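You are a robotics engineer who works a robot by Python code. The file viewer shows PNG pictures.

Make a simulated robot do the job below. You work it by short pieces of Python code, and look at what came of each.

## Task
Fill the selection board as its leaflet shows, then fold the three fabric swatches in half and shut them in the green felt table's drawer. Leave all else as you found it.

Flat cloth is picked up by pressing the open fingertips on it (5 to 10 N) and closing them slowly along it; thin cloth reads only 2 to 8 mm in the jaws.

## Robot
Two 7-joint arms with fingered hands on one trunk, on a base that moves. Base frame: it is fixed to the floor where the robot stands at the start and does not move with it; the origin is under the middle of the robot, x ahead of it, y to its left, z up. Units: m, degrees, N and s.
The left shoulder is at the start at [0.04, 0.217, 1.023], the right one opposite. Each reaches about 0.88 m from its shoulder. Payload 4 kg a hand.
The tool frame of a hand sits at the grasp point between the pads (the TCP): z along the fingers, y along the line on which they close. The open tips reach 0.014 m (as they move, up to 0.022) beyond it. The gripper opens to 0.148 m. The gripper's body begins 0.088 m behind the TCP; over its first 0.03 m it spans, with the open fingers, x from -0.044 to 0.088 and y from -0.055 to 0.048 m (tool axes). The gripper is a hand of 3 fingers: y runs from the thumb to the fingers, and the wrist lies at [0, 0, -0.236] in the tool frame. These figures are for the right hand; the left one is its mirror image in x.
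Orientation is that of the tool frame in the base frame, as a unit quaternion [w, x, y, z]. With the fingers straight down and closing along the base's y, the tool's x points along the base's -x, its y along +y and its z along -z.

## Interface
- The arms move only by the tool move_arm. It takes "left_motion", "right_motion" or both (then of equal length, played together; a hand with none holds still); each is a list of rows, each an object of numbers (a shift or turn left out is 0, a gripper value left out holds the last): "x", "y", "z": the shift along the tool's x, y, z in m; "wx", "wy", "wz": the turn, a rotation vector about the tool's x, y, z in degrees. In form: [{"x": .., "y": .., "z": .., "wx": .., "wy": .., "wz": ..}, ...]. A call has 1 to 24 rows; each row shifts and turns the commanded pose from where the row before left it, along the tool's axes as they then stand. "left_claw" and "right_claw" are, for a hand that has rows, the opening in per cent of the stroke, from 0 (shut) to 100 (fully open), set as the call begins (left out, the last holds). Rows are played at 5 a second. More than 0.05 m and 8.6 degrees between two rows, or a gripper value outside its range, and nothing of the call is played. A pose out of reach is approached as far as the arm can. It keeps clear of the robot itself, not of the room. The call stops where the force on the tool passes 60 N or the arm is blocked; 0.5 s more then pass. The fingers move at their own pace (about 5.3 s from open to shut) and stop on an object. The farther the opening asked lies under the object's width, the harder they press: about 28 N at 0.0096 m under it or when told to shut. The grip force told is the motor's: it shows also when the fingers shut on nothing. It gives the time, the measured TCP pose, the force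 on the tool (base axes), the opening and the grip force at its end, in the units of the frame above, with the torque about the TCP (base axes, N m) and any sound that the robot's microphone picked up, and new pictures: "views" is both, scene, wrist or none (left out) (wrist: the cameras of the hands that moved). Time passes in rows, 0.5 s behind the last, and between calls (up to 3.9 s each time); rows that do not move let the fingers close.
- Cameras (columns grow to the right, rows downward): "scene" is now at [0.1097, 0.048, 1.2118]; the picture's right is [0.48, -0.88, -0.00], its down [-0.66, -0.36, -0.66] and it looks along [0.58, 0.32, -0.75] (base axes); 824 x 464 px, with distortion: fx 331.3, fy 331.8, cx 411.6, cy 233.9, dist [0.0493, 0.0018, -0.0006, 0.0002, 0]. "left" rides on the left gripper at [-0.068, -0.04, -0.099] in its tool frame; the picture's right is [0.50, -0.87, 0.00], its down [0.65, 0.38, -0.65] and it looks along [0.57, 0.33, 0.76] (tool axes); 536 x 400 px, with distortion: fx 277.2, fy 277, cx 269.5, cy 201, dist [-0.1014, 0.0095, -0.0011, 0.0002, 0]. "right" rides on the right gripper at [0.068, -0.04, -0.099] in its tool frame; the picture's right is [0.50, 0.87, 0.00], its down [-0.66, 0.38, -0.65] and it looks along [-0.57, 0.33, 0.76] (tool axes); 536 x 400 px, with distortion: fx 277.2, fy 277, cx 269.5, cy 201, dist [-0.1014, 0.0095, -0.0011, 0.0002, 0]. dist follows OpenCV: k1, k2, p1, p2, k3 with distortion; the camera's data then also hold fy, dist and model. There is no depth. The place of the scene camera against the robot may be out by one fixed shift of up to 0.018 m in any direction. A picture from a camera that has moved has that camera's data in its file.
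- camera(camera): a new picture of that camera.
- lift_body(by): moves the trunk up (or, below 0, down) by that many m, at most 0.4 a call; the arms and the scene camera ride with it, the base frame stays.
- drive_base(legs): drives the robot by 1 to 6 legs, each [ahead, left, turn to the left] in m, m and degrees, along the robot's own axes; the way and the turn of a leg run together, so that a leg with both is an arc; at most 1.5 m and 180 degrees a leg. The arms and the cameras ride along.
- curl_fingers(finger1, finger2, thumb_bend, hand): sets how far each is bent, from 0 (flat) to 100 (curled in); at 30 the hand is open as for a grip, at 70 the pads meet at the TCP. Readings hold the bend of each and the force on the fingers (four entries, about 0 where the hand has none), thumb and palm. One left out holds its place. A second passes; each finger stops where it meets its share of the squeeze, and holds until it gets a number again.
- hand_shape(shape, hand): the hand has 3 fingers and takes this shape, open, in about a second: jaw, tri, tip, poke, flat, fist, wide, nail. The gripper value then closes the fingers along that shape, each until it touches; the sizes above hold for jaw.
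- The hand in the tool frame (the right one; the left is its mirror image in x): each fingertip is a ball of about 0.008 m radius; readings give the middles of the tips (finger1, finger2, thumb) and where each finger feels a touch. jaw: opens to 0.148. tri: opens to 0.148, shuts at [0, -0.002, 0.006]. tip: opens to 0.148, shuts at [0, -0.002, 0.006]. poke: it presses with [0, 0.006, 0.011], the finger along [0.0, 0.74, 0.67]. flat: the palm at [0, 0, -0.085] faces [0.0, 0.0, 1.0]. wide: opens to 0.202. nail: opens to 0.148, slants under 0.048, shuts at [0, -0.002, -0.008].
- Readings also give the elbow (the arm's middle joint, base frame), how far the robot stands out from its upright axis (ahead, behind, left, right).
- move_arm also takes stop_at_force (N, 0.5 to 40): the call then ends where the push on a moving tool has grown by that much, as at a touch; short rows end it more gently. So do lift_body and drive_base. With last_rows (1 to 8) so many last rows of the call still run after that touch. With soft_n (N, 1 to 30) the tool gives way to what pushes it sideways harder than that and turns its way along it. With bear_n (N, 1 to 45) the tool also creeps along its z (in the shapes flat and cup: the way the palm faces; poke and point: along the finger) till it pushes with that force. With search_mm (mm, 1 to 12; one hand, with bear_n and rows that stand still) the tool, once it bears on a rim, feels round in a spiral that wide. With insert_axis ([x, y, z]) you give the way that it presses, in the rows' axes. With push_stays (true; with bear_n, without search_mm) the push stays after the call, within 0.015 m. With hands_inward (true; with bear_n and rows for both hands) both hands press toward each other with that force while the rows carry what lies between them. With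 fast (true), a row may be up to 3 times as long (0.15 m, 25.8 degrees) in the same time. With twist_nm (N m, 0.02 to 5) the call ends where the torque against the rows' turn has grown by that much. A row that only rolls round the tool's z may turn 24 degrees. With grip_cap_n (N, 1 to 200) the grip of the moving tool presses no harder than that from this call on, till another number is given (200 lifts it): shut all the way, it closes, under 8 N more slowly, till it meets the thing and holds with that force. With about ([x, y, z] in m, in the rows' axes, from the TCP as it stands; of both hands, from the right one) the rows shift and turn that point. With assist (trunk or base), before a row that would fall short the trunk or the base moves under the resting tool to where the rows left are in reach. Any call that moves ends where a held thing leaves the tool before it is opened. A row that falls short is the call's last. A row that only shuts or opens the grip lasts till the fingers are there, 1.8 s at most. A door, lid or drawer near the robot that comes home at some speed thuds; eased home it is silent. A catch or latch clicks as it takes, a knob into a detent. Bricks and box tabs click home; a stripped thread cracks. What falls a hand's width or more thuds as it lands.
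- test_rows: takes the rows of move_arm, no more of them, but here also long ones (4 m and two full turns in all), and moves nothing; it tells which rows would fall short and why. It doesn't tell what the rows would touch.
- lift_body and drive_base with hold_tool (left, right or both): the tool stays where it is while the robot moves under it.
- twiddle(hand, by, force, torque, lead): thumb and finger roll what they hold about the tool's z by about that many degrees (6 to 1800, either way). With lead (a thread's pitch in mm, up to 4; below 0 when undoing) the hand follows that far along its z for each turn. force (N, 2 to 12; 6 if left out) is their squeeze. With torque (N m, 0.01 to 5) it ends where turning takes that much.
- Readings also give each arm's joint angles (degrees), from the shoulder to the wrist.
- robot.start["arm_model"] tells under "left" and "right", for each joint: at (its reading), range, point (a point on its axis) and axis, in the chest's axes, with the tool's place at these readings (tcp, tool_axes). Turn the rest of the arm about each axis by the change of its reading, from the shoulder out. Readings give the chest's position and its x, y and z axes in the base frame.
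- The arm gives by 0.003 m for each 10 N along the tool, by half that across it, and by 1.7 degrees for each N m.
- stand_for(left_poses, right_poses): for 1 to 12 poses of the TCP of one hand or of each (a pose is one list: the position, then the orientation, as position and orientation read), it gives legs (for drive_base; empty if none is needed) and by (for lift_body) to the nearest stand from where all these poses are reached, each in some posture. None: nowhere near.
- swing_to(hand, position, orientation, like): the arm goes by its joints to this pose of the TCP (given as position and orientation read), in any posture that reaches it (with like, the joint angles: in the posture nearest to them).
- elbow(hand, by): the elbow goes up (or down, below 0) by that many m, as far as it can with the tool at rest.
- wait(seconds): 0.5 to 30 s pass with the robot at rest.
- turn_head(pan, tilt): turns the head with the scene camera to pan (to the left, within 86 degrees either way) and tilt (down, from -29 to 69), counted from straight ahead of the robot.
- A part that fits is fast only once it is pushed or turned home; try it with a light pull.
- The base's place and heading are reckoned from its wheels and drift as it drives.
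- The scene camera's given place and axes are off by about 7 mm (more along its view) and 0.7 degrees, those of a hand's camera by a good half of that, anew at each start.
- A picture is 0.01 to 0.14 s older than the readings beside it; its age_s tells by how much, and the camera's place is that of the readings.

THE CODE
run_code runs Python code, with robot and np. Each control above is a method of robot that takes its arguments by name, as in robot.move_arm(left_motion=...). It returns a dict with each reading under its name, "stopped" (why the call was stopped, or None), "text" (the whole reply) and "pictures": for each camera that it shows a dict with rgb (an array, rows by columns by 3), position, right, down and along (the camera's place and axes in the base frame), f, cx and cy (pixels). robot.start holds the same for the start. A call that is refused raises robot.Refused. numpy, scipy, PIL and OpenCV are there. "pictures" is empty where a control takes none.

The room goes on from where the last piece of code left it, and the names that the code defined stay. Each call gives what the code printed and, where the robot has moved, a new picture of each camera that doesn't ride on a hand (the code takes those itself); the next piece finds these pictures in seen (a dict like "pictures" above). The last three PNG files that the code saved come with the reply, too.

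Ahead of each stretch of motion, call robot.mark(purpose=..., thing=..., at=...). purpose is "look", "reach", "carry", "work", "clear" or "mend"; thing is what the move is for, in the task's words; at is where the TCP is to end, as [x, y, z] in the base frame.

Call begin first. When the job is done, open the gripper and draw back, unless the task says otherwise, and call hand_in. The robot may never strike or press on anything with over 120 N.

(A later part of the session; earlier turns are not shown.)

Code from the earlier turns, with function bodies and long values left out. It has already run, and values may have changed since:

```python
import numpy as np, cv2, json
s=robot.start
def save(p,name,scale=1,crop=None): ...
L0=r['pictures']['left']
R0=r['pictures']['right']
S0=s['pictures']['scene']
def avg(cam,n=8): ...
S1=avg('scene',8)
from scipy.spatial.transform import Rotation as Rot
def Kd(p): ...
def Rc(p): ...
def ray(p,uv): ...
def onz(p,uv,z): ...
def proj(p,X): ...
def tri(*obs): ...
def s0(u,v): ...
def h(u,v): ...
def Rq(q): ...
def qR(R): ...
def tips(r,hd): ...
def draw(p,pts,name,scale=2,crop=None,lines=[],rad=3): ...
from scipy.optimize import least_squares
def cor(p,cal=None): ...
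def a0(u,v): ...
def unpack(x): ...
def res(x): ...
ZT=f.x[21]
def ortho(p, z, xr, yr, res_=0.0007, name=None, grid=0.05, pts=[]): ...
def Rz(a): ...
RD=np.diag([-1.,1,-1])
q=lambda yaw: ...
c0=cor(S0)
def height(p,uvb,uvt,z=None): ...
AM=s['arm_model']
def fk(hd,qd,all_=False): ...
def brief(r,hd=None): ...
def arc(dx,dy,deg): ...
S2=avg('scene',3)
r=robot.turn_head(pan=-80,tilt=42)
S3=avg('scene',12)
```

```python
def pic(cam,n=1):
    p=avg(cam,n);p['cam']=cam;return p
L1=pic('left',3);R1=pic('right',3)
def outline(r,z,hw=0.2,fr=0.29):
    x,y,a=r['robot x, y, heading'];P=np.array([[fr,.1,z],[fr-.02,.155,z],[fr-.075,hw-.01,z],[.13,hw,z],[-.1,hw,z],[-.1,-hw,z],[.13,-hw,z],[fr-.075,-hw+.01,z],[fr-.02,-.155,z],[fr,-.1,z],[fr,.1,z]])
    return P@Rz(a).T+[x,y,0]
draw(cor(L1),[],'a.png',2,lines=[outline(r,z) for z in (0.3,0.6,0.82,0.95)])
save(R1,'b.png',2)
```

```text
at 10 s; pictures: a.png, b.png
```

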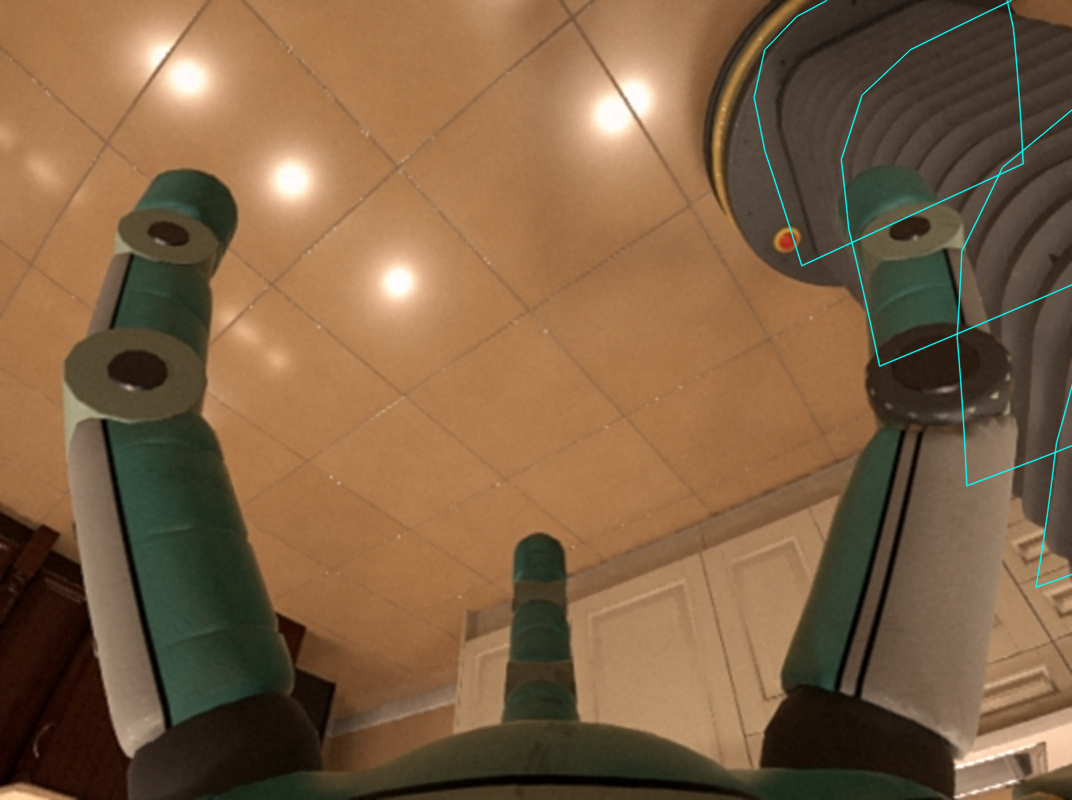

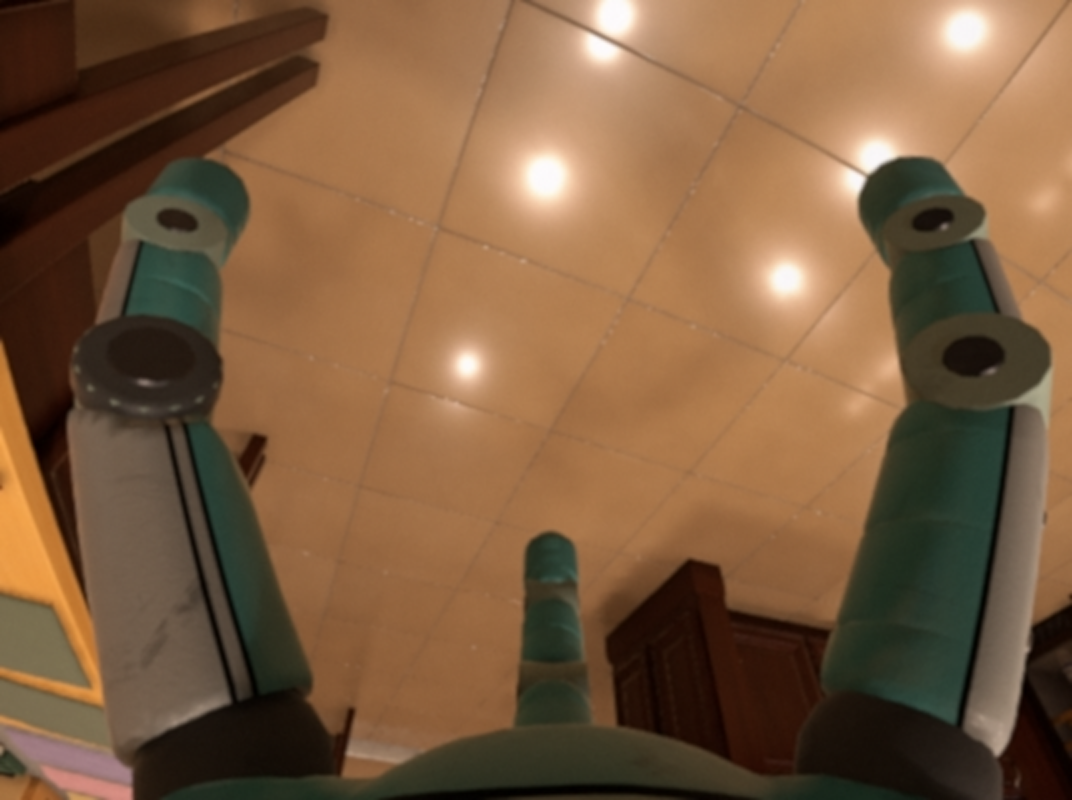

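```python
print('knob',tri((cor(S0),s0(617,660)),(cor(S2),h(745,899)),(cor(S1),h(740,789))))
print('knob',tri((cor(S0),s0(617,660)),(cor(R0),h(868,470))))
def ik(hd,P,R,q0,w0=0.002,n=100):
    rg=np.array(AM[hd]['range'])
    def f(q):
        p,Rr=fk(hd,q)
        return np.r_[(p-P)*100,Rot.from_matrix(Rr@R.T).as_rotvec()*20,w0*(q-q0)]
    q0=np.clip(np.array(q0,float),rg[:,0]+.1,rg[:,1]-.1)
    o=least_squares(f,q0,bounds=(rg[:,0],rg[:,1]),max_nfev=n)
    p,Rr=fk(hd,o.x)
    return o.x,np.linalg.norm(p-P)
def down(ydir,tilt=0,tdir=None):
    """tool z down, tool y along heading ydir (deg); tilt: fingers lean toward heading tdir"""
    R=Rz(ydir-90)@RD
    if tilt:
        tdir=ydir if tdir is None else tdir
        ax=Rz(tdir)@np.array([0,-1,0]); R=Rot.from_rotvec(ax*np.radians(tilt)).as_matrix()@R
    return R
O=np.array([0.495,0.27,0]);TH=7.7
ax=O+Rz(TH)@[-0.245,-0.185,0];hdg=94.7;print(ax)
def chest(P,R): return Rz(hdg).T@(np.array(P)-[ax[0],ax[1],1.1745])-[0.005,0.002,0],Rz(hdg).T@R
q=np.array(r['right_joint angles'])
for t in np.linspace(0,1,8):
    a=np.radians(hdg+25)*(1-t)+np.radians(-10)*t; rad=.46+.07*t
    sh=ax+Rz(hdg)@[.04,-.217,0]
    P=sh+[rad*np.cos(a),rad*np.sin(a),1.03];q,e=ik('right',*chest(P,down((hdg+90)*(1-t)+(-35)*t)),q);print(P,q.round(),round(e,4))
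for n,P,R in [('dark',[.98,-.04,.9],down(-40)),('slotR',[.94,.35,.91],down(TH)),('slotL',[.92,.55,.91],down(TH)),('wood',[1.152,.117,.9],down(20,12)),('blue',[1.19,-.035,.87],down(0,23)),('black',[1.083,.205,.87],down(40)),('black',[1.083,.205,.87],down(-50)),('knob',[.85,0,.89],down(TH))]:
    q2,e=ik('right',*chest(P,R),q);print(n,q2.round(),round(e,4),fk('right',q2,True)[2][3])
```

```text
knob (array([0.4921, 0.2577, 0.7374]), [0.0006, 0.0008, 0.0011])
knob (array([0.508 , 0.2664, 0.7212]), [0.0014, 0.0014])
[0.277  0.0538 0.    ]
[0.2621 0.5111 1.03  ] [ 111.   16. -103.   99. -100.   97.  140.] 0.0
[0.3989 0.5726 1.03  ] [ 113.   32. -108.   96. -102.   99.  150.] 0.0
[0.5515 0.5875 1.03  ] [ 116.   49. -114.   94. -106.  104.  161.] 0.0
[0.7039 0.5523 1.03  ] [ 122.   66. -119.   91. -114.  111.  169.] 0.0
[0.8399 0.4686 1.03  ] [ 131.   85. -118.   88. -133.  129.  172.] 0.0
[0.9442 0.3435 1.03  ] [ 114.  102.  -89.   85. -160.  151.  166.] 0.0
[1.0042 0.1886 1.03  ] [ 100.  117.  -73.   80. -164.  154.  172.] 0.0024
[1.0119 0.0195 1.03  ] [  93.  132.  -68.   67. -164.  156.  172.] 0.0117
dark [ 112.  143.  -79.   68. -164.  144.  172.] 0.0187 [-0.221  -0.4616 -0.096 ]
slotR [ 157.  108. -132.   72. -164.  145.  172.] 0.0166 [ 0.0181 -0.572  -0.0938]
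slotL [  85.   51.  -49.    2. -164.  116.  172.] 0.0098 [ 0.2821 -0.4896  0.0008]
wood [ 125.  116.  -90.   45. -158.  107.  146.] 0.0 [-0.0748 -0.5589 -0.078 ]
blue [ 125.  124.  -75.   35. -164.   88.  154.] 0.0 [-0.1154 -0.5374 -0.098 ]
black [ 128.  112. -110.   52. -148.  115.  139.] 0.0 [-0.0446 -0.5675 -0.0766]
black [ 163.   96. -123.    2. -164.  121.  172.] 0.0321 [ 0.0475 -0.5842 -0.0176]
knob [ 106.  147.  -95.  110. -157.  144.  172.] 0.0384 [-0.2428 -0.4422 -0.0811]
at 10 s; pictures: none, as the robot has not moved
```

```python
rng=np.random.default_rng(0)
RG=np.array(AM['right']['range'])
def sols(hd,P,R,n=40):
    out=[]
    for i in range(n):
        q0=rng.uniform(RG[:,0],RG[:,1]);q,e=ik(hd,P,R,q0,w0=1e-5,n=40)
        p,Rr,pp,_=fk(hd,q,True)
        if e<1e-3 and Rot.from_matrix(Rr@R.T).magnitude()<.01: out.append((round(pp[3][2],3),q.round(),np.min(np.minimum(q-RG[:,0],RG[:,1]-q)).round()))
    return sorted(out,key=lambda o:(np.sign(o[1][5]),o[0]))
for n,P,R in [('dark',[.98,-.04,.9],down(-40)),('slotR',[.94,.35,.91],down(TH)),('slotL',[.92,.55,.91],down(TH)),('knob',[.86,0,.89],down(TH))]:
    print(n)
    for o in sols('right',*chest(P,R),n=30): print('  ',*o)
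```

```text
dark
   -0.138 [  20.   64.  129.   86.    2. -151.   44.] 13.0
   -0.046 [  62.   74.  114.   86.  -45. -113.   11.] 33.0
   0.03 [115.  76.  81.  86. -71. -89.  -0.] 55.0
   0.039 [122.  75.  77.  86. -74. -86.  -1.] 48.0
   0.053 [ -48.  105. -109.   86.  -79.  -82.   -2.] 18.0
   0.093 [  68.  143. -111.   86.  132.  -70.   87.] 4.0
   0.099 [160.  70.  57.  86. -96. -68.  -3.] 10.0
   -0.091 [ 39.  70. 125.  86.  61. 129. 110.] 22.0
   0.004 [ 95.  76.  94.  86.  59.  97. 124.] 48.0
   0.015 [104.  76.  88.  86.  58.  94. 125.] 47.0
   0.049 [  78.  146. -104.   86. -103.   83. -133.] 1.0
   0.089 [154.  72.  59.  86.  49.  71. 138.] 16.0
   0.115 [170.  68.  53.  86.  42.  62. 145.] 0.0
   0.116 [170.  68.  53.  86.  42.  62. 145.] 0.0
   0.116 [170.  68.  53.  86.  42.  62. 145.] 0.0
slotR
   -0.131 [ 160.  115. -130.   87.  127. -152.  127.] 10.0
   -0.111 [  67.   31.   80.   87.  -14. -141.   29.] 23.0
   -0.105 [ 149.  111. -128.   87.  122. -138.  119.] 19.0
   -0.069 [ -48.   73.   59.   87.  121. -124.  112.] 18.0
   -0.05 [ 122.  106. -115.   87.  121. -117.  109.] 32.0
   -0.01 [  88.   30.   94.   87.  -56. -104.    2.] 53.0
   0.016 [ 76. 104. -86.  87. 123. -96. 100.] 41.0
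   0.051 [ 50. 105. -70.  87. 126. -86.  94.] 38.0
   0.112 [ 14. 111. -52.  87. 135. -67.  82.] 29.0
   0.12 [ 10. 113. -51.  87. 137. -64.  80.] 27.0
   0.137 [ 123.   38.  116.   87. -112.  -58.   -2.] 31.0
   0.177 [ -33.  131.  -53.   87. -164.  -42.   27.] 0.0
   -0.133 [ 62.  32.  77.  87.  53. 153.  92.] 11.0
   -0.123 [ 64.  31.  78.  87.  55. 147.  96.] 17.0
   -0.046 [ 81.  30.  89.  87.  59. 116. 112.] 48.0
   -0.041 [ 82.  30.  90.  87.  59. 114. 112.] 50.0
   -0.035 [ 83.  30.  91.  87.  59. 112. 113.] 52.0
   0.033 [  62.  104.  -77.   87. -110.   91. -137.] 35.0
   0.049 [  51.  105.  -70.   87. -105.   86. -136.] 36.0
   0.06 [  44.  106.  -66.   87. -101.   83. -135.] 37.0
   0.148 [-53. 140. -62.  87.  32.  54. 152.] 7.0
   0.171 [-41. 135. -56.  87.  12.  45. 170.] 2.0
   0.172 [-40. 135. -56.  87.  10.  44. 172.] 0.0
   0.177 [ 148.   50.  127.   87.   -9.   42. -172.] 0.0
slotL
   -0.097 [  66.   35.   51.   47.   17. -140.   76.] 24.0
   -0.091 [  55.   58.  -12.   47.   95. -137.  107.] 27.0
   -0.067 [  75.   31.   69.   47.  -16. -126.   59.] 38.0
   -0.065 [  75.   31.   70.   47.  -18. -125.   58.] 39.0
   -0.03 [  84.   29.   86.   47.  -46. -111.   47.] 45.0
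   0.064 [-63. 122.  12.  47. 164. -77.  76.] 0.0
   0.065 [-63. 122.  12.  47. 164. -77.  76.] 0.0
   0.081 [ -64.  133.  -17.   47. -163.  -71.   59.] 1.0
   0.081 [ -64.  133.  -17.   47. -164.  -71.   59.] 0.0
   -0.101 [ 65.  36.  47.  47.  92. 142. 148.] 22.0
   -0.063 [  61.   64.  -37.   47. -161.  124. -162.] 3.0
   -0.059 [ 77.  30.  73.  47.  72. 123. 151.] 21.0
   -0.049 [  66.   67.  -51.   47. -149.  118. -157.] 15.0
   -0.048 [ 80.  30.  78.  47.  68. 118. 153.] 19.0
   -0.018 [  82.   69.  -82.   47. -126.  107. -150.] 22.0
   0.004 [  94.   69. -106.   47. -111.   99. -146.] 26.0
   0.018 [ 102.   68. -121.   47. -101.   94. -145.] 26.0
   0.055 [ -65.  119.   22.   47.  -70.   81. -146.] 1.0
   0.06 [ -64.  121.   16.   47.  -65.   79. -147.] 2.0
   0.073 [ -63.  126.    2.   47.  -48.   74. -151.] 3.0
   0.076 [ 111.   40.  146.   47.    1.   73. -172.] 0.0
knob
   -0.168 [  36.   53.  120.  118.    2. -162.  -16.] 2.0
   -0.168 [  36.   53.  120.  118.    2. -162.  -15.] 2.0
   -0.163 [  38.   54.  119.  118.   -3. -157.  -20.] 7.0
   -0.162 [ -61.   20.   95.  118.  138. -156.  106.] 5.0
   -0.004 [ 90.  64. 100. 118. -56. -98. -66.] 26.0
   0.049 [112.  65.  88. 118. -66. -82. -72.] 26.0
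   0.083 [-54. 116. -99. 118. -72. -72. -76.] 12.0
   0.084 [127.  64.  81. 118. -73. -72. -76.] 26.0
   0.139 [151.  61.  69. 118. -85. -54. -79.] 19.0
   0.176 [  50.  147. -116.  118.  117.  -40.   50.] 0.0
   0.176 [  50.  147. -116.  118.  117.  -40.   50.] 0.0
   0.177 [170.  57.  63. 118. -97. -39. -79.] 0.0
   0.177 [170.  57.  63. 118. -97. -39. -79.] 0.0
   -0.14 [ -65.   20.   93.  118. -163.  144.  164.] 1.0
   -0.104 [ 55.  59. 115. 118.  56. 129.  42.] 26.0
   -0.056 [ 71.  62. 109. 118.  62. 113.  49.] 26.0
   0.002 [ 93.  64.  98. 118.  65.  96.  56.] 26.0
   0.095 [ -48.  116. -102.  118.   67.   69.   66.] 18.0
   0.099 [134.  64.  77. 118.  67.  67.  66.] 26.0
   0.152 [157.  60.  67. 118.  66.  49.  74.] 13.0
   0.178 [170.  57.  63. 118.  62.  39.  81.] 0.0
   0.188 [  -4.  125. -119.  118.   59.   34.   86.] 22.0
   0.194 [  43.  144. -118.  118.  -73.   31. -153.] 3.0
   0.2 [   3.  127. -120.  118.   53.   27.   93.] 20.0
at 10 s; pictures: none, as the robot has not moved
```

```python
def leg_to(r,x,y,a):
    x0,y0,a0_=r['robot x, y, heading'];d=Rz(a0_).T@[x-x0,y-y0,0]
    return arc(d[0],d[1],a-a0_)
robot.mark(purpose="reach",thing="selection board pieces",at=[0.26,0.51,1.015])
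lg=leg_to(r,0.277,0.054,94.7);print(lg)
r=robot.drive_base(legs=[lg],stop_at_force=15);brief(r);print(r['text'][:300])
S4=pic('scene',8);save(S4,'a.png',2)
ortho(S4,ZT,(0.35,1.3),(-0.3,0.8),name='c.png');
```

```text
[0.027378523397585803, -0.15207554974204895, 3.700000000000003]
t=14.2 stopped=None
left: p=[-0.1843  0.4684  1.091 ] q=[0.001, 0.734, -0.679, 0.003] F=[0.0, -0.3, -0.6] T=[0.04, -0.02, -0.01] w=0.1478 g=0.1 J=[107.8, 65.9, -85.6, 95.4, -135.5, 141.7, -113.7] el=[-0.274, 0.219, 1.232]
right: p=[0.2562 0.5059 1.0156] q=[0.0, 0.734, -0.679, 0.001] F=[0.4, -0.3, -0.8] T=[0.05, 0.07, 0.0] w=0.1478 g=0.0 J=[110.5, 15.1, -102.8, 100.9, -100.6, 95.3, 143.2] el=[0.531, 0.455, 1.295]
base=[0.2787, 0.056, 94.5] chest=[0.2756, 0.0591, 1.1745]
time: 14.2
left_position: [-0.1843, 0.4684, 1.091]
left_orientation: [0.001, 0.734, -0.679, 0.003]
left_contact_force: [0.0, -0.3, -0.6]
left_torque: [0.04, -0.02, -0.01]
left_width: 0.1478
left_grip_force: 0.1
left_shape: jaw
left_bend: [30.0, 30.0, 30.0]
left_finger forces: [0.0, 0.0, 0.0, 0.0, 0.
at 14 s; pictures: scene, a.png, c.png
```

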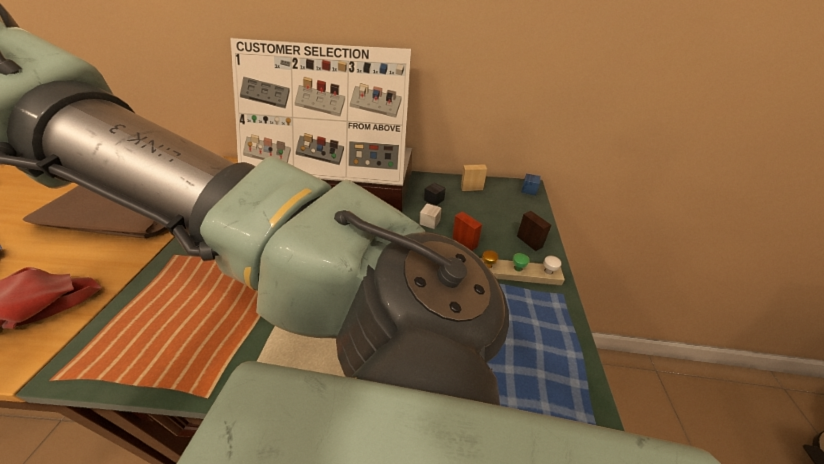

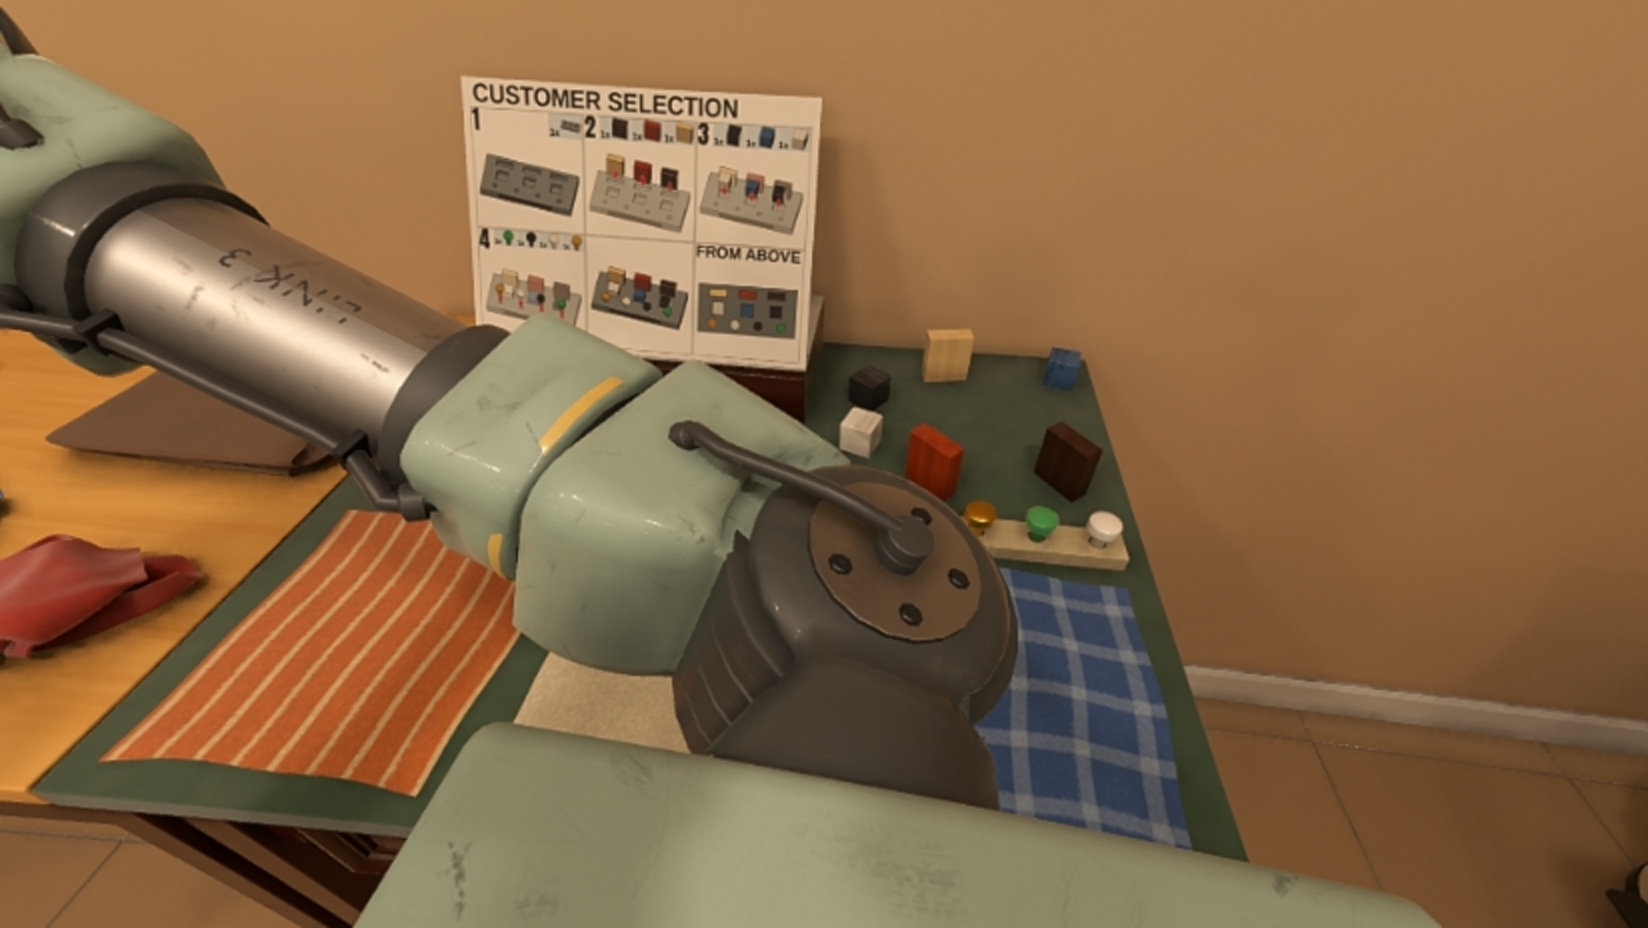

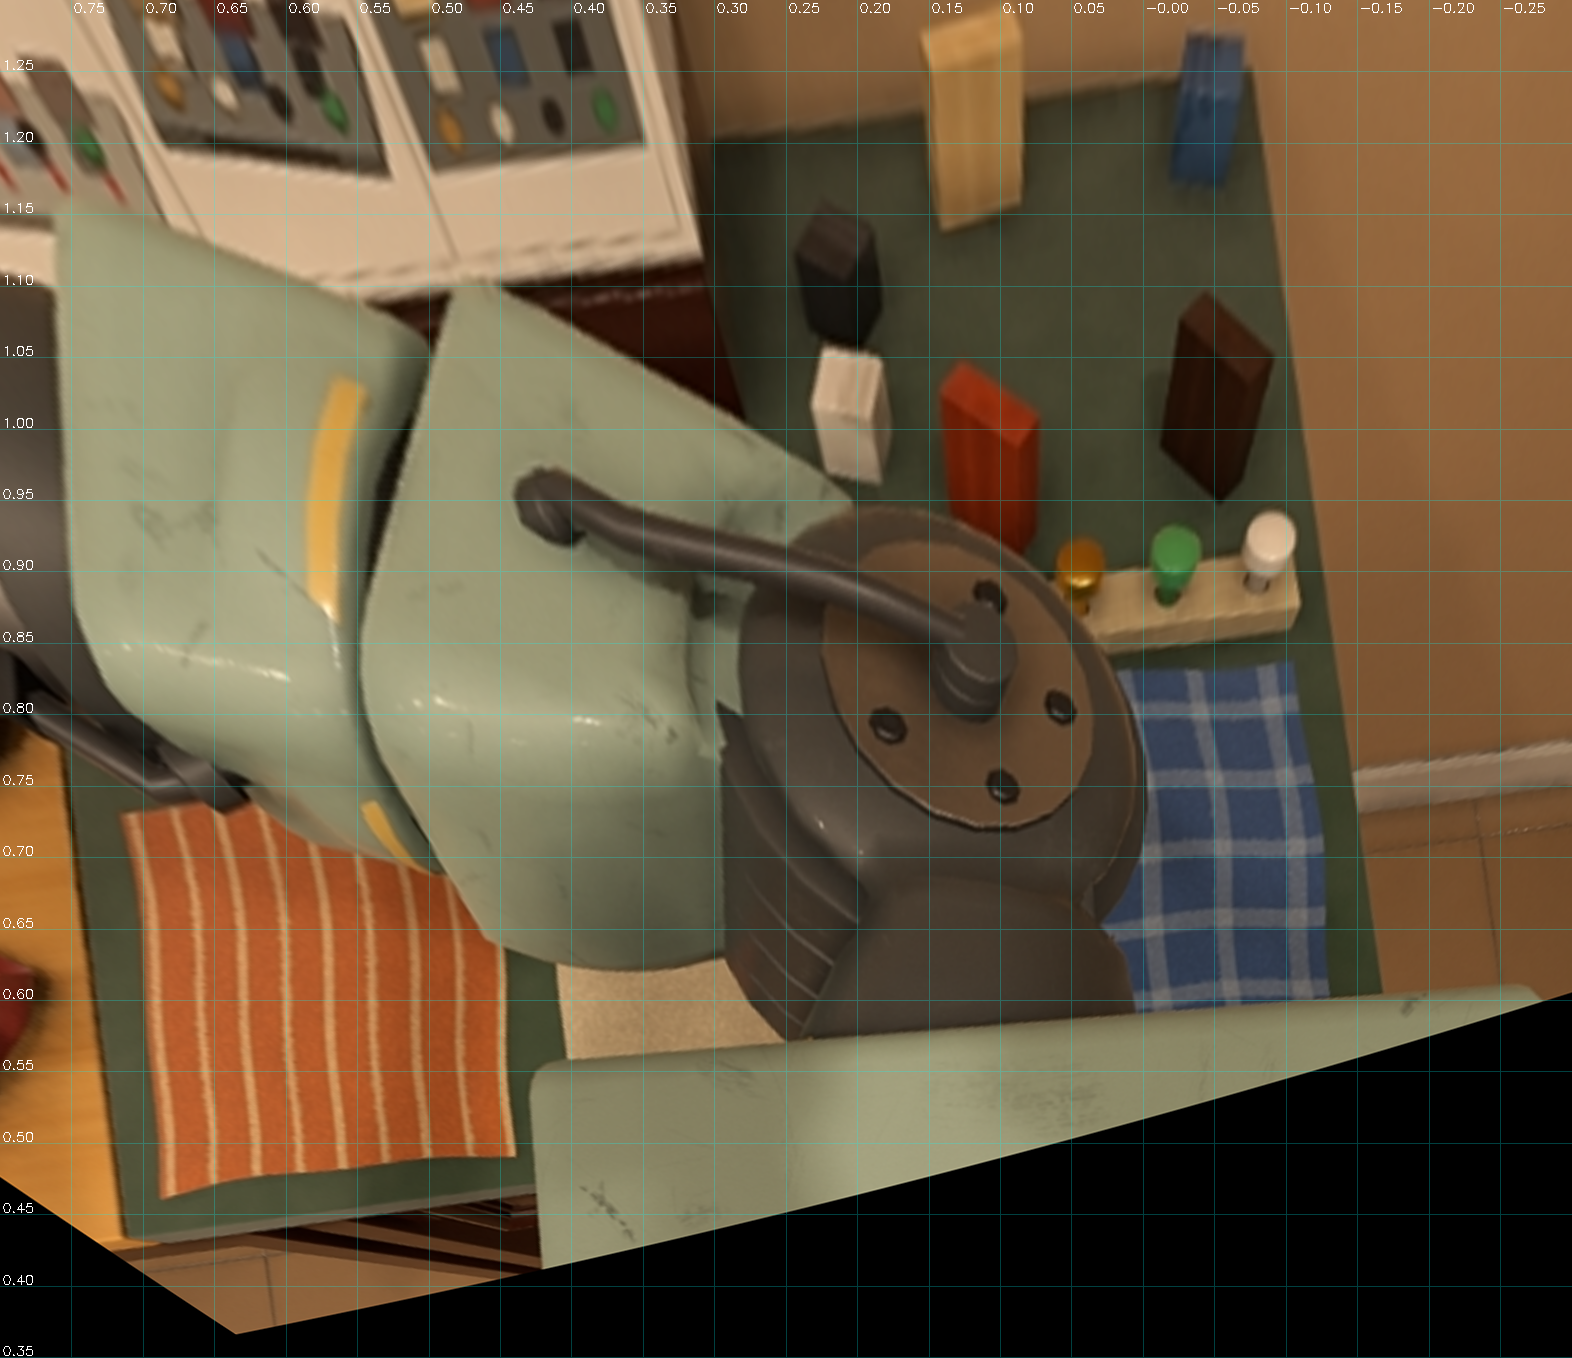

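```python
from scipy.spatial.transform import Slerp
def pose(r,hd): return np.array(r[hd+'_position'],float),Rq(np.array(r[hd+'_orientation'])/np.linalg.norm(r[hd+'_orientation']))
def torows(P0,R0_,poses):
    rows=[];P,R=np.array(P0,float),R0_
    for Pn,Rn in poses:
        d=R.T@(np.array(Pn)-P);w=np.degrees(Rot.from_matrix(R.T@Rn).as_rotvec())
        rows.append(dict(x=float(d[0]),y=float(d[1]),z=float(d[2]),wx=float(w[0]),wy=float(w[1]),wz=float(w[2])));P,R=np.array(Pn,float),Rn
    return rows
def interp(P0,R0_,way,step=0.04,ang=8.0,smooth=0.0,n=None,ease=True):
    """polyline through (P,R) waypoints, corners rounded by smooth (m), resampled evenly"""
    Ps=[np.array(P0,float)]+[np.array(w[0],float) for w in way];Rs=[R0_]+[w[1] for w in way]
    DP=[Ps[0]];DR=[Rot.from_matrix(Rs[0])]
    for i in range(len(way)):
        L=max(np.linalg.norm(Ps[i+1]-Ps[i]),np.degrees(Rot.from_matrix(Rs[i].T@Rs[i+1]).magnitude())/ang*step,1e-4)
        m=max(2,int(L/0.001));sl=Slerp([0,1],Rot.from_matrix([Rs[i],Rs[i+1]]))
        for t in np.arange(1,m+1)/m: DP.append(Ps[i]+(Ps[i+1]-Ps[i])*t);DR.append(sl(t))
    DP=np.array(DP);N=len(DP)
    if smooth:
        k=int(smooth/0.001);Q=DP.copy();cs=np.vstack([np.zeros(3),np.cumsum(DP,0)])
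        for i in range(N):
            kk=min(k,i,N-1-i);Q[i]=(cs[i+kk+1]-cs[i-kk])/(2*kk+1)
        DP=Q
    c=np.r_[0,np.cumsum([max(np.linalg.norm(DP[i+1]-DP[i])/step,np.degrees((DR[i].inv()*DR[i+1]).magnitude())/ang,1e-9) for i in range(N-1)])]
    m=n or max(1,int(np.ceil(c[-1]-1e-6)))
    ts=np.arange(1,m+1)/m*c[-1]
    if ease and not n and m>=3:
        m+=1;w=np.ones(m);w[0]=w[-1]=.5;ts=np.cumsum(w)/w.sum()*c[-1]
    out=[]
    for t in ts:
        f=np.interp(t,c,np.arange(N));i=min(int(f),N-2);a=f-i
        out.append((DP[i]*(1-a)+DP[i+1]*a,(DR[i]*Rot.from_rotvec((DR[i].inv()*DR[i+1]).as_rotvec()*a)).as_matrix()))
    return out
def test(r,hd,way):
    o=robot.test_rows(**{hd+'_motion':torows(*pose(r,hd),way)});print(o['text']);return o
TH=7.7
way=[([0.55,0.6,1.03],down(100)),([0.78,0.52,1.0],down(TH)),([0.98,-0.04,0.9],down(-39)),([.94,.35,.91],down(TH)),([.88,-.07,.9],down(TH))]
test(r,'right',way)
way=[([0.55,0.6,1.03],down(275)),([0.78,0.52,1.0],down(TH)),([0.98,-0.04,0.9],down(-39)),([.94,.35,.91],down(TH)),([1.152,.117,.9],down(20,12)),([.92,.55,.91],down(TH)),([.88,-.07,.9],down(TH))]
test(r,'right',way)
def tochest(r,P,R):
    C=np.array(r['chest axes']).T;return C.T@(np.array(P)-r['chest position']),C.T@R
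print(fk('right',r['right_joint angles'])[0],tochest(r,*pose(r,'right'))[0])
PV=np.array([0.76,0.53,1.0])
for o in sols('right',*tochest(r,PV,down(TH)),n=30): print('  ',*o)
```

```text
right hand would fall short: row 2, 3, 4, 5 (row 2: joint 5, 7 at its end (1 is at the shoulder); short by 0.156 m and 59.0 degrees; another posture of the arm reaches the last pose; with assist the robot looks for a place from which the rows are in reach)
right fingertips at the last pose, as now bent (base frame): [[0.913, 0.006, 0.894], [0.932, -0.135, 0.894], [0.801, -0.081, 0.894]]
right hand would fall short: row 5, 6, 7 (row 5: joint 7 at its end (1 is at the shoulder); short by 0.089 m and 5.0 degrees; another posture of the arm reaches the last pose; with assist the robot looks for a place from which the rows are in reach)
right fingertips at the last pose, as now bent (base frame): [[0.913, 0.006, 0.894], [0.932, -0.135, 0.894], [0.801, -0.081, 0.894]]
[ 0.4439 -0.0168 -0.1538] [ 0.4477 -0.0151 -0.157 ]
   -0.059 [  78.    4.   63.   90.   -5. -161.   70.] 3.0
   -0.044 [  63.   70.  -41.   90.  141. -149.  162.] 10.0
   -0.036 [  82.    2.   69.   90.  -24. -145.   56.] 19.0
   -0.031 [  69.   72.  -50.   90.  139. -142.  157.] 15.0
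   -0.019 [  85.    1.   72.   90.  -33. -137.   49.] 24.0
   0.097 [-42. 112.  35.  90. 136. -97. 128.] 24.0
   0.126 [-36. 117.  22.  90. 138. -88. 122.] 26.0
   -0.062 [ 78.   4.  62.  90.  30. 164. 105.] 0.0
   -0.057 [ 79.   4.  64.  90.  33. 159. 109.] 5.0
   -0.036 [  67.   71.  -46.   90. -155.  145. -136.] 9.0
   0.061 [ -56.  107.   56.   90. -115.  108. -113.] 10.0
   0.067 [ -53.  108.   52.   90. -113.  106. -113.] 13.0
   0.089 [ 135.   69. -141.   90. -106.   99. -111.] 6.0
   0.183 [ -31.  129.    2.   90.  -71.   71. -112.] 18.0
   0.224 [ 133.   15.  138.   90.   13.   57. -168.] 4.0
   0.232 [ 136.   19.  143.   90.    4.   54. -159.] 4.0
   0.234 [ 137.   20.  145.   90.    1.   54. -157.] 2.0
at 14 s; pictures: scene
```

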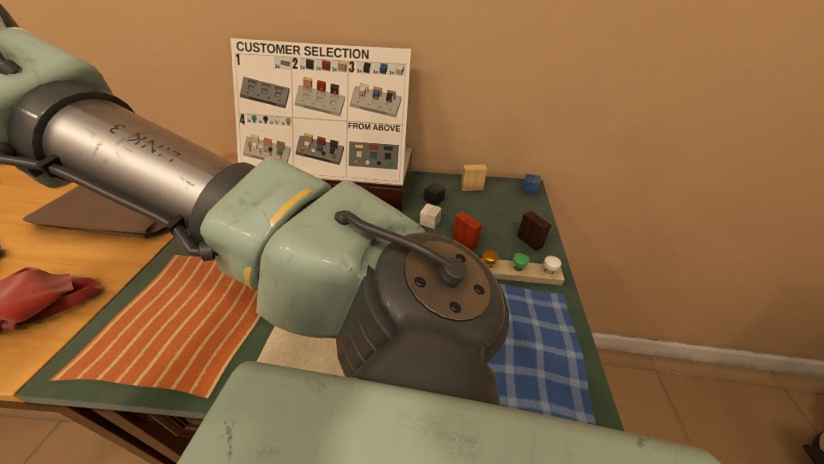

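```python
PV=np.array([0.80,0.52,0.985])
q,e=ik('right',*tochest(r,PV,down(TH)),[95,20,95,75,-65,-105,30]);print(q,e)
robot.mark(purpose="reach",thing="dark wood slab",at=PV.tolist())
try:
    r=robot.swing_to(hand='right',position=PV.tolist(),orientation=qR(down(TH)),like=q.tolist());brief(r,'right');print(r['text'][:200])
except robot.Refused as e: print('refused',e)
```

```text
[  98.7284    5.0865   92.5722   86.0976  -65.4742 -105.7312   29.4208] 2.1741986324509785e-06
t=26.3 stopped=None
right: p=[0.7998 0.5201 0.9853] q=[0.0, 0.658, 0.753, 0.0] F=[1.1, -1.6, 0.3] T=[0.21, 0.28, 0.03] w=0.1478 g=0.0 J=[99.0, 5.0, 92.2, 87.0, -65.3, -106.0, 28.7] el=[0.525, 0.472, 1.231]
base=[0.2786, 0.056, 94.5] chest=[0.2774, 0.0592, 1.1747]
time: 26.3
left_position: [-0.1829, 0.4686, 1.0916]
left_orientation: [0.001, 0.734, -0.679, 0.003]
left_contact_force: [-0.7, 0.3, -0.6]
left_torque: [-0.04, -0.12, 0.01]
left_width: 0.1478
left_grip
at 26 s; pictures: scene
```

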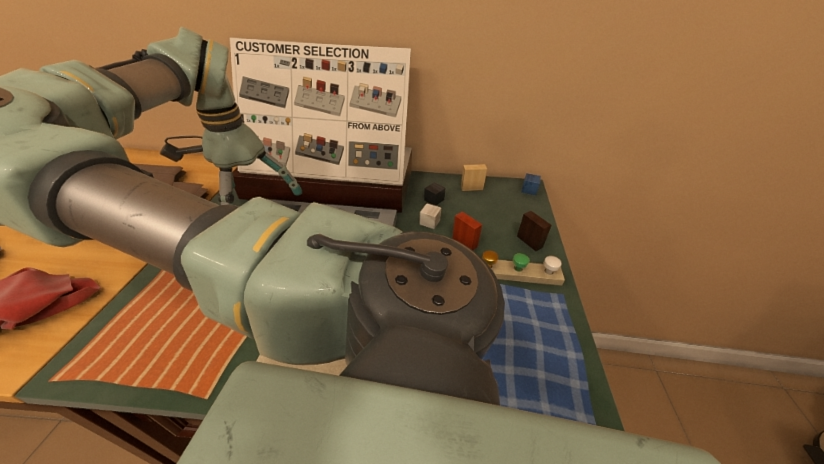

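```python
V=[]
def view(n=4,name='a.png',sc=3):
    p=pic('right',n);p['r']=r;V.append(p);save(p,name,sc);print('view',len(V)-1);return p
view()
test(r,'right',[([0.98,-0.04,0.98],down(-39)),([0.98,-0.04,0.89],down(-39)),([.94,.35,.91],down(TH)),([1.152,.117,.9],down(20,12)),([.92,.55,.96],down(TH,12))]);
test(r,'right',[([1.083,.205,.87],down(-50)),([1.19,-.035,.87],down(0,23)),([1.19,-.035,.97],down(0,23)),([.88,-.07,.88],down(TH)),([.81,.57,.88],down(TH))]);
```

```text
view 0
every row is in reach
right fingertips at the last pose, as now bent (base frame): [[0.952, 0.626, 0.962], [0.971, 0.485, 0.962], [0.842, 0.539, 0.937]]
every row is in reach
right fingertips at the last pose, as now bent (base frame): [[0.841, 0.646, 0.874], [0.86, 0.505, 0.874], [0.729, 0.559, 0.874]]
at 26 s; pictures: scene, a.png
```

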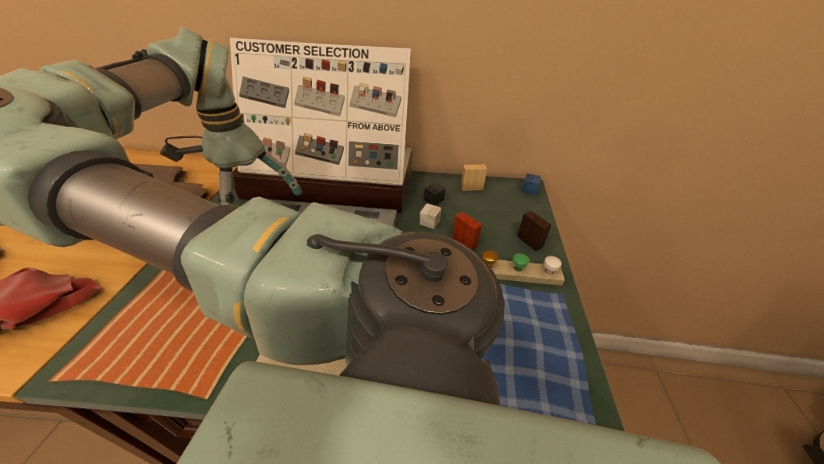

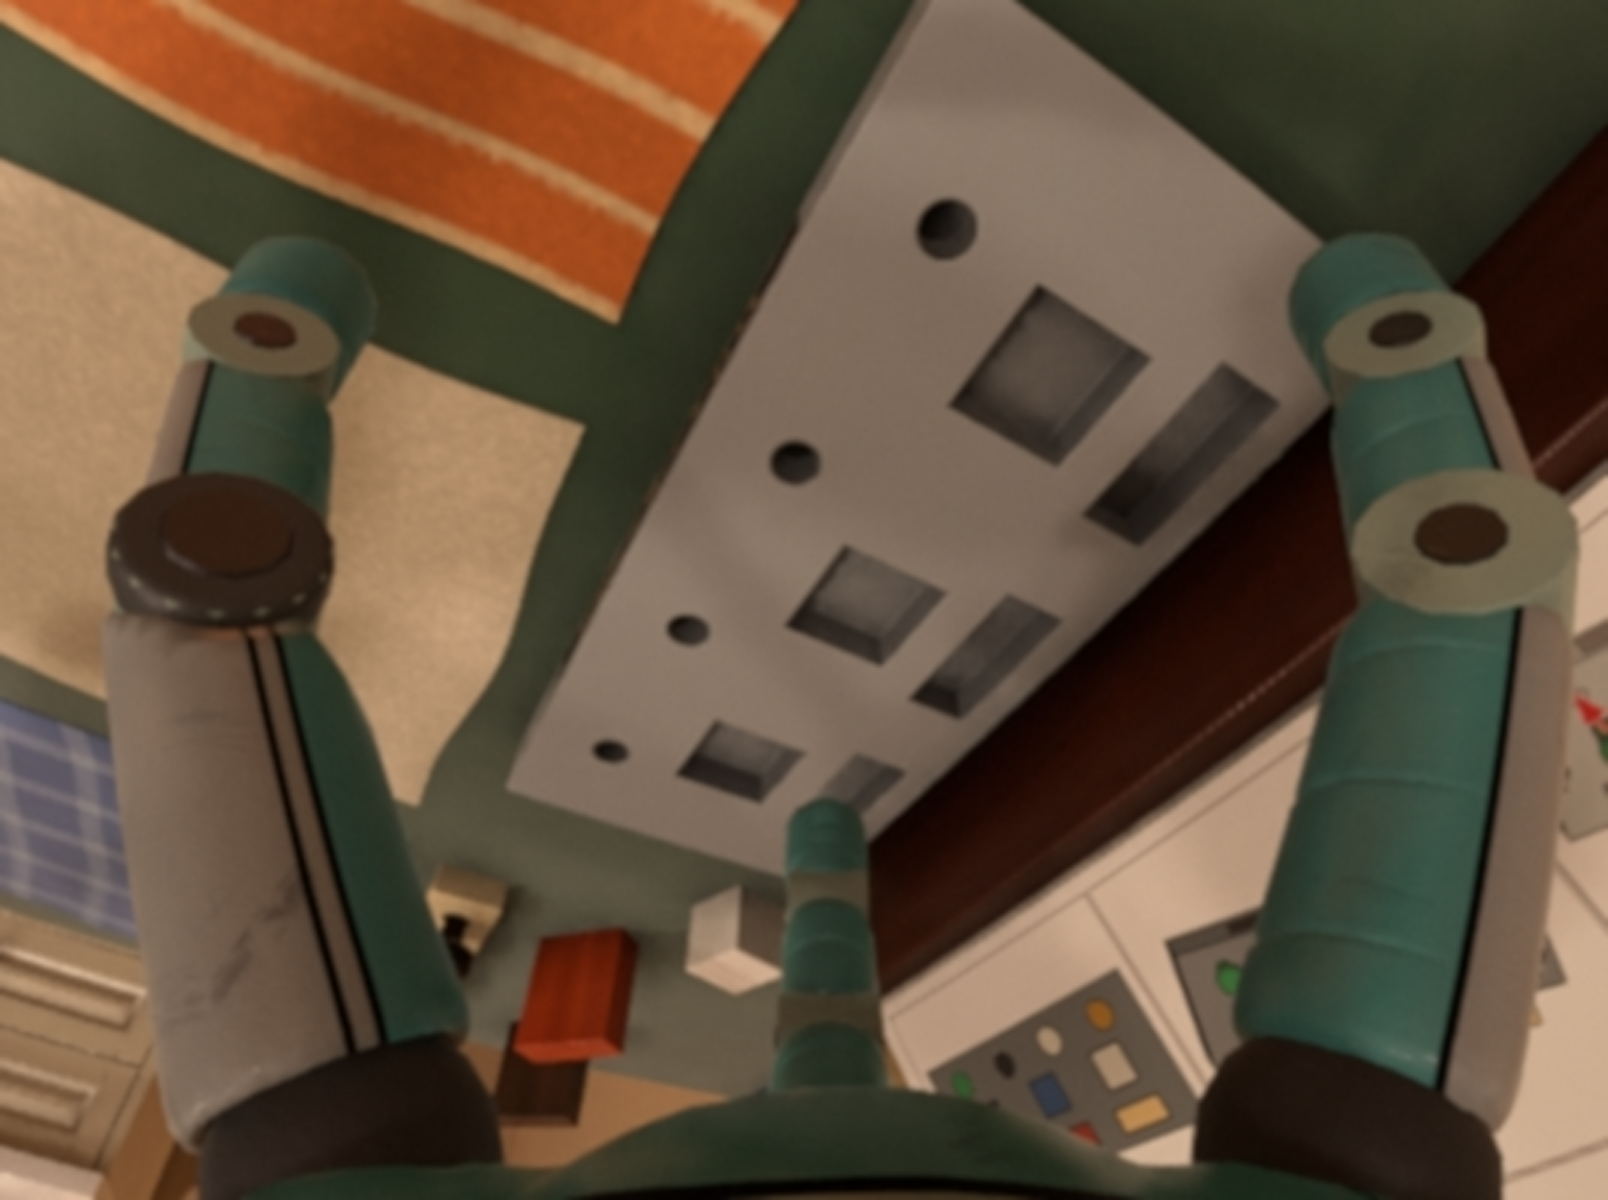

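```python
CMD={}
def go(hd,way,claw=None,step=0.045,ang=8.0,smooth=0.0,n=None,ease=True,pad=0,show=True,frm=None,**kw):
    """move through base-frame waypoints"""
    global r
    P0,R0_=frm or pose(r,hd)
    ps=interp(P0,R0_,way,step,ang,smooth,n,ease)
    rows=torows(P0,R0_,ps)+[dict(x=0.)]*pad
    while rows:
        a={hd+'_motion':rows[:24]};rows=rows[24:]
        if claw is not None: a[hd+'_claw']=float(claw)
        r=robot.move_arm(**a,**kw)
        if r['stopped']: break
    if show:
        brief(r,hd);P,R=pose(r,hd);print('  err mm',((P-np.array(way[-1][0]))*1000).round(1),'deg',np.degrees(Rot.from_matrix(R@way[-1][1].T).as_rotvec()).round(2))
        t=r['text'].split('\n');ex=[l for l in t if not l.startswith(('time:','left_','right_','trunk travel','robot x','stands out','chest ','head pan'))]
        if ex: print('  ',ex)
    return r
robot.mark(purpose="reach",thing="dark wood slab",at=[0.975,-0.04,0.895])
go('right',[([0.87,0.37,0.975],down(-8))]);view(name='a.png')
go('right',[([0.92,0.17,0.975],down(-25))]);view(name='b.png')
go('right',[([0.972,-0.036,0.965],down(-39))]);view(name='c.png')
```

```text
t=27.8 stopped=None
right: p=[0.8705 0.3696 0.9743] q=[-0.001, 0.755, 0.656, 0.001] F=[1.1, -1.2, 0.6] T=[0.15, 0.26, 0.02] w=0.1478 g=0.0 J=[97.9, 18.1, 89.1, 101.6, -63.4, -105.5, 16.1] el=[0.607, 0.455, 1.223]
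base=[0.2786, 0.056, 94.5] chest=[0.2778, 0.0588, 1.1747]
  err mm [ 0.5 -0.4 -0.7] deg [ 0.16 -0.01 -0.03]
   ["right joints allow a turn about the tool's z of: [160.0, -230.0]"]
view 1
t=29.6 stopped=None
right: p=[0.9199 0.1702 0.976 ] q=[0.001, 0.843, 0.538, 0.0] F=[0.9, -1.2, 0.4] T=[0.14, 0.23, 0.03] w=0.1478 g=0.0 J=[98.5, 42.1, 83.6, 107.6, -61.8, -107.7, 3.8] el=[0.738, 0.379, 1.216]
base=[0.2786, 0.056, 94.5] chest=[0.2784, 0.0581, 1.1745]
  err mm [-0.1  0.2  1. ] deg [-0.1  -0.06  0.09]
   ["right joints allow a turn about the tool's z of: [170.0, -210.0]"]
view 2
t=31.5 stopped=None
right: p=[ 0.9726 -0.0362  0.9649] q=[0.001, 0.903, 0.429, -0.002] F=[0.9, -0.9, 0.6] T=[0.1, 0.23, 0.01] w=0.1478 g=0.0 J=[105.2, 73.6, 76.1, 88.8, -59.6, -108.7, 5.6] el=[0.843, 0.209, 1.202]
base=[0.2786, 0.056, 94.5] chest=[0.2789, 0.057, 1.1745]
  err mm [ 0.6 -0.2 -0.1] deg [-0.2   0.16 -0.18]
   ["right joints allow a turn about the tool's z of: [170.0, -220.0]"]
view 3
at 31 s; pictures: scene, a.png, b.png, c.png
```

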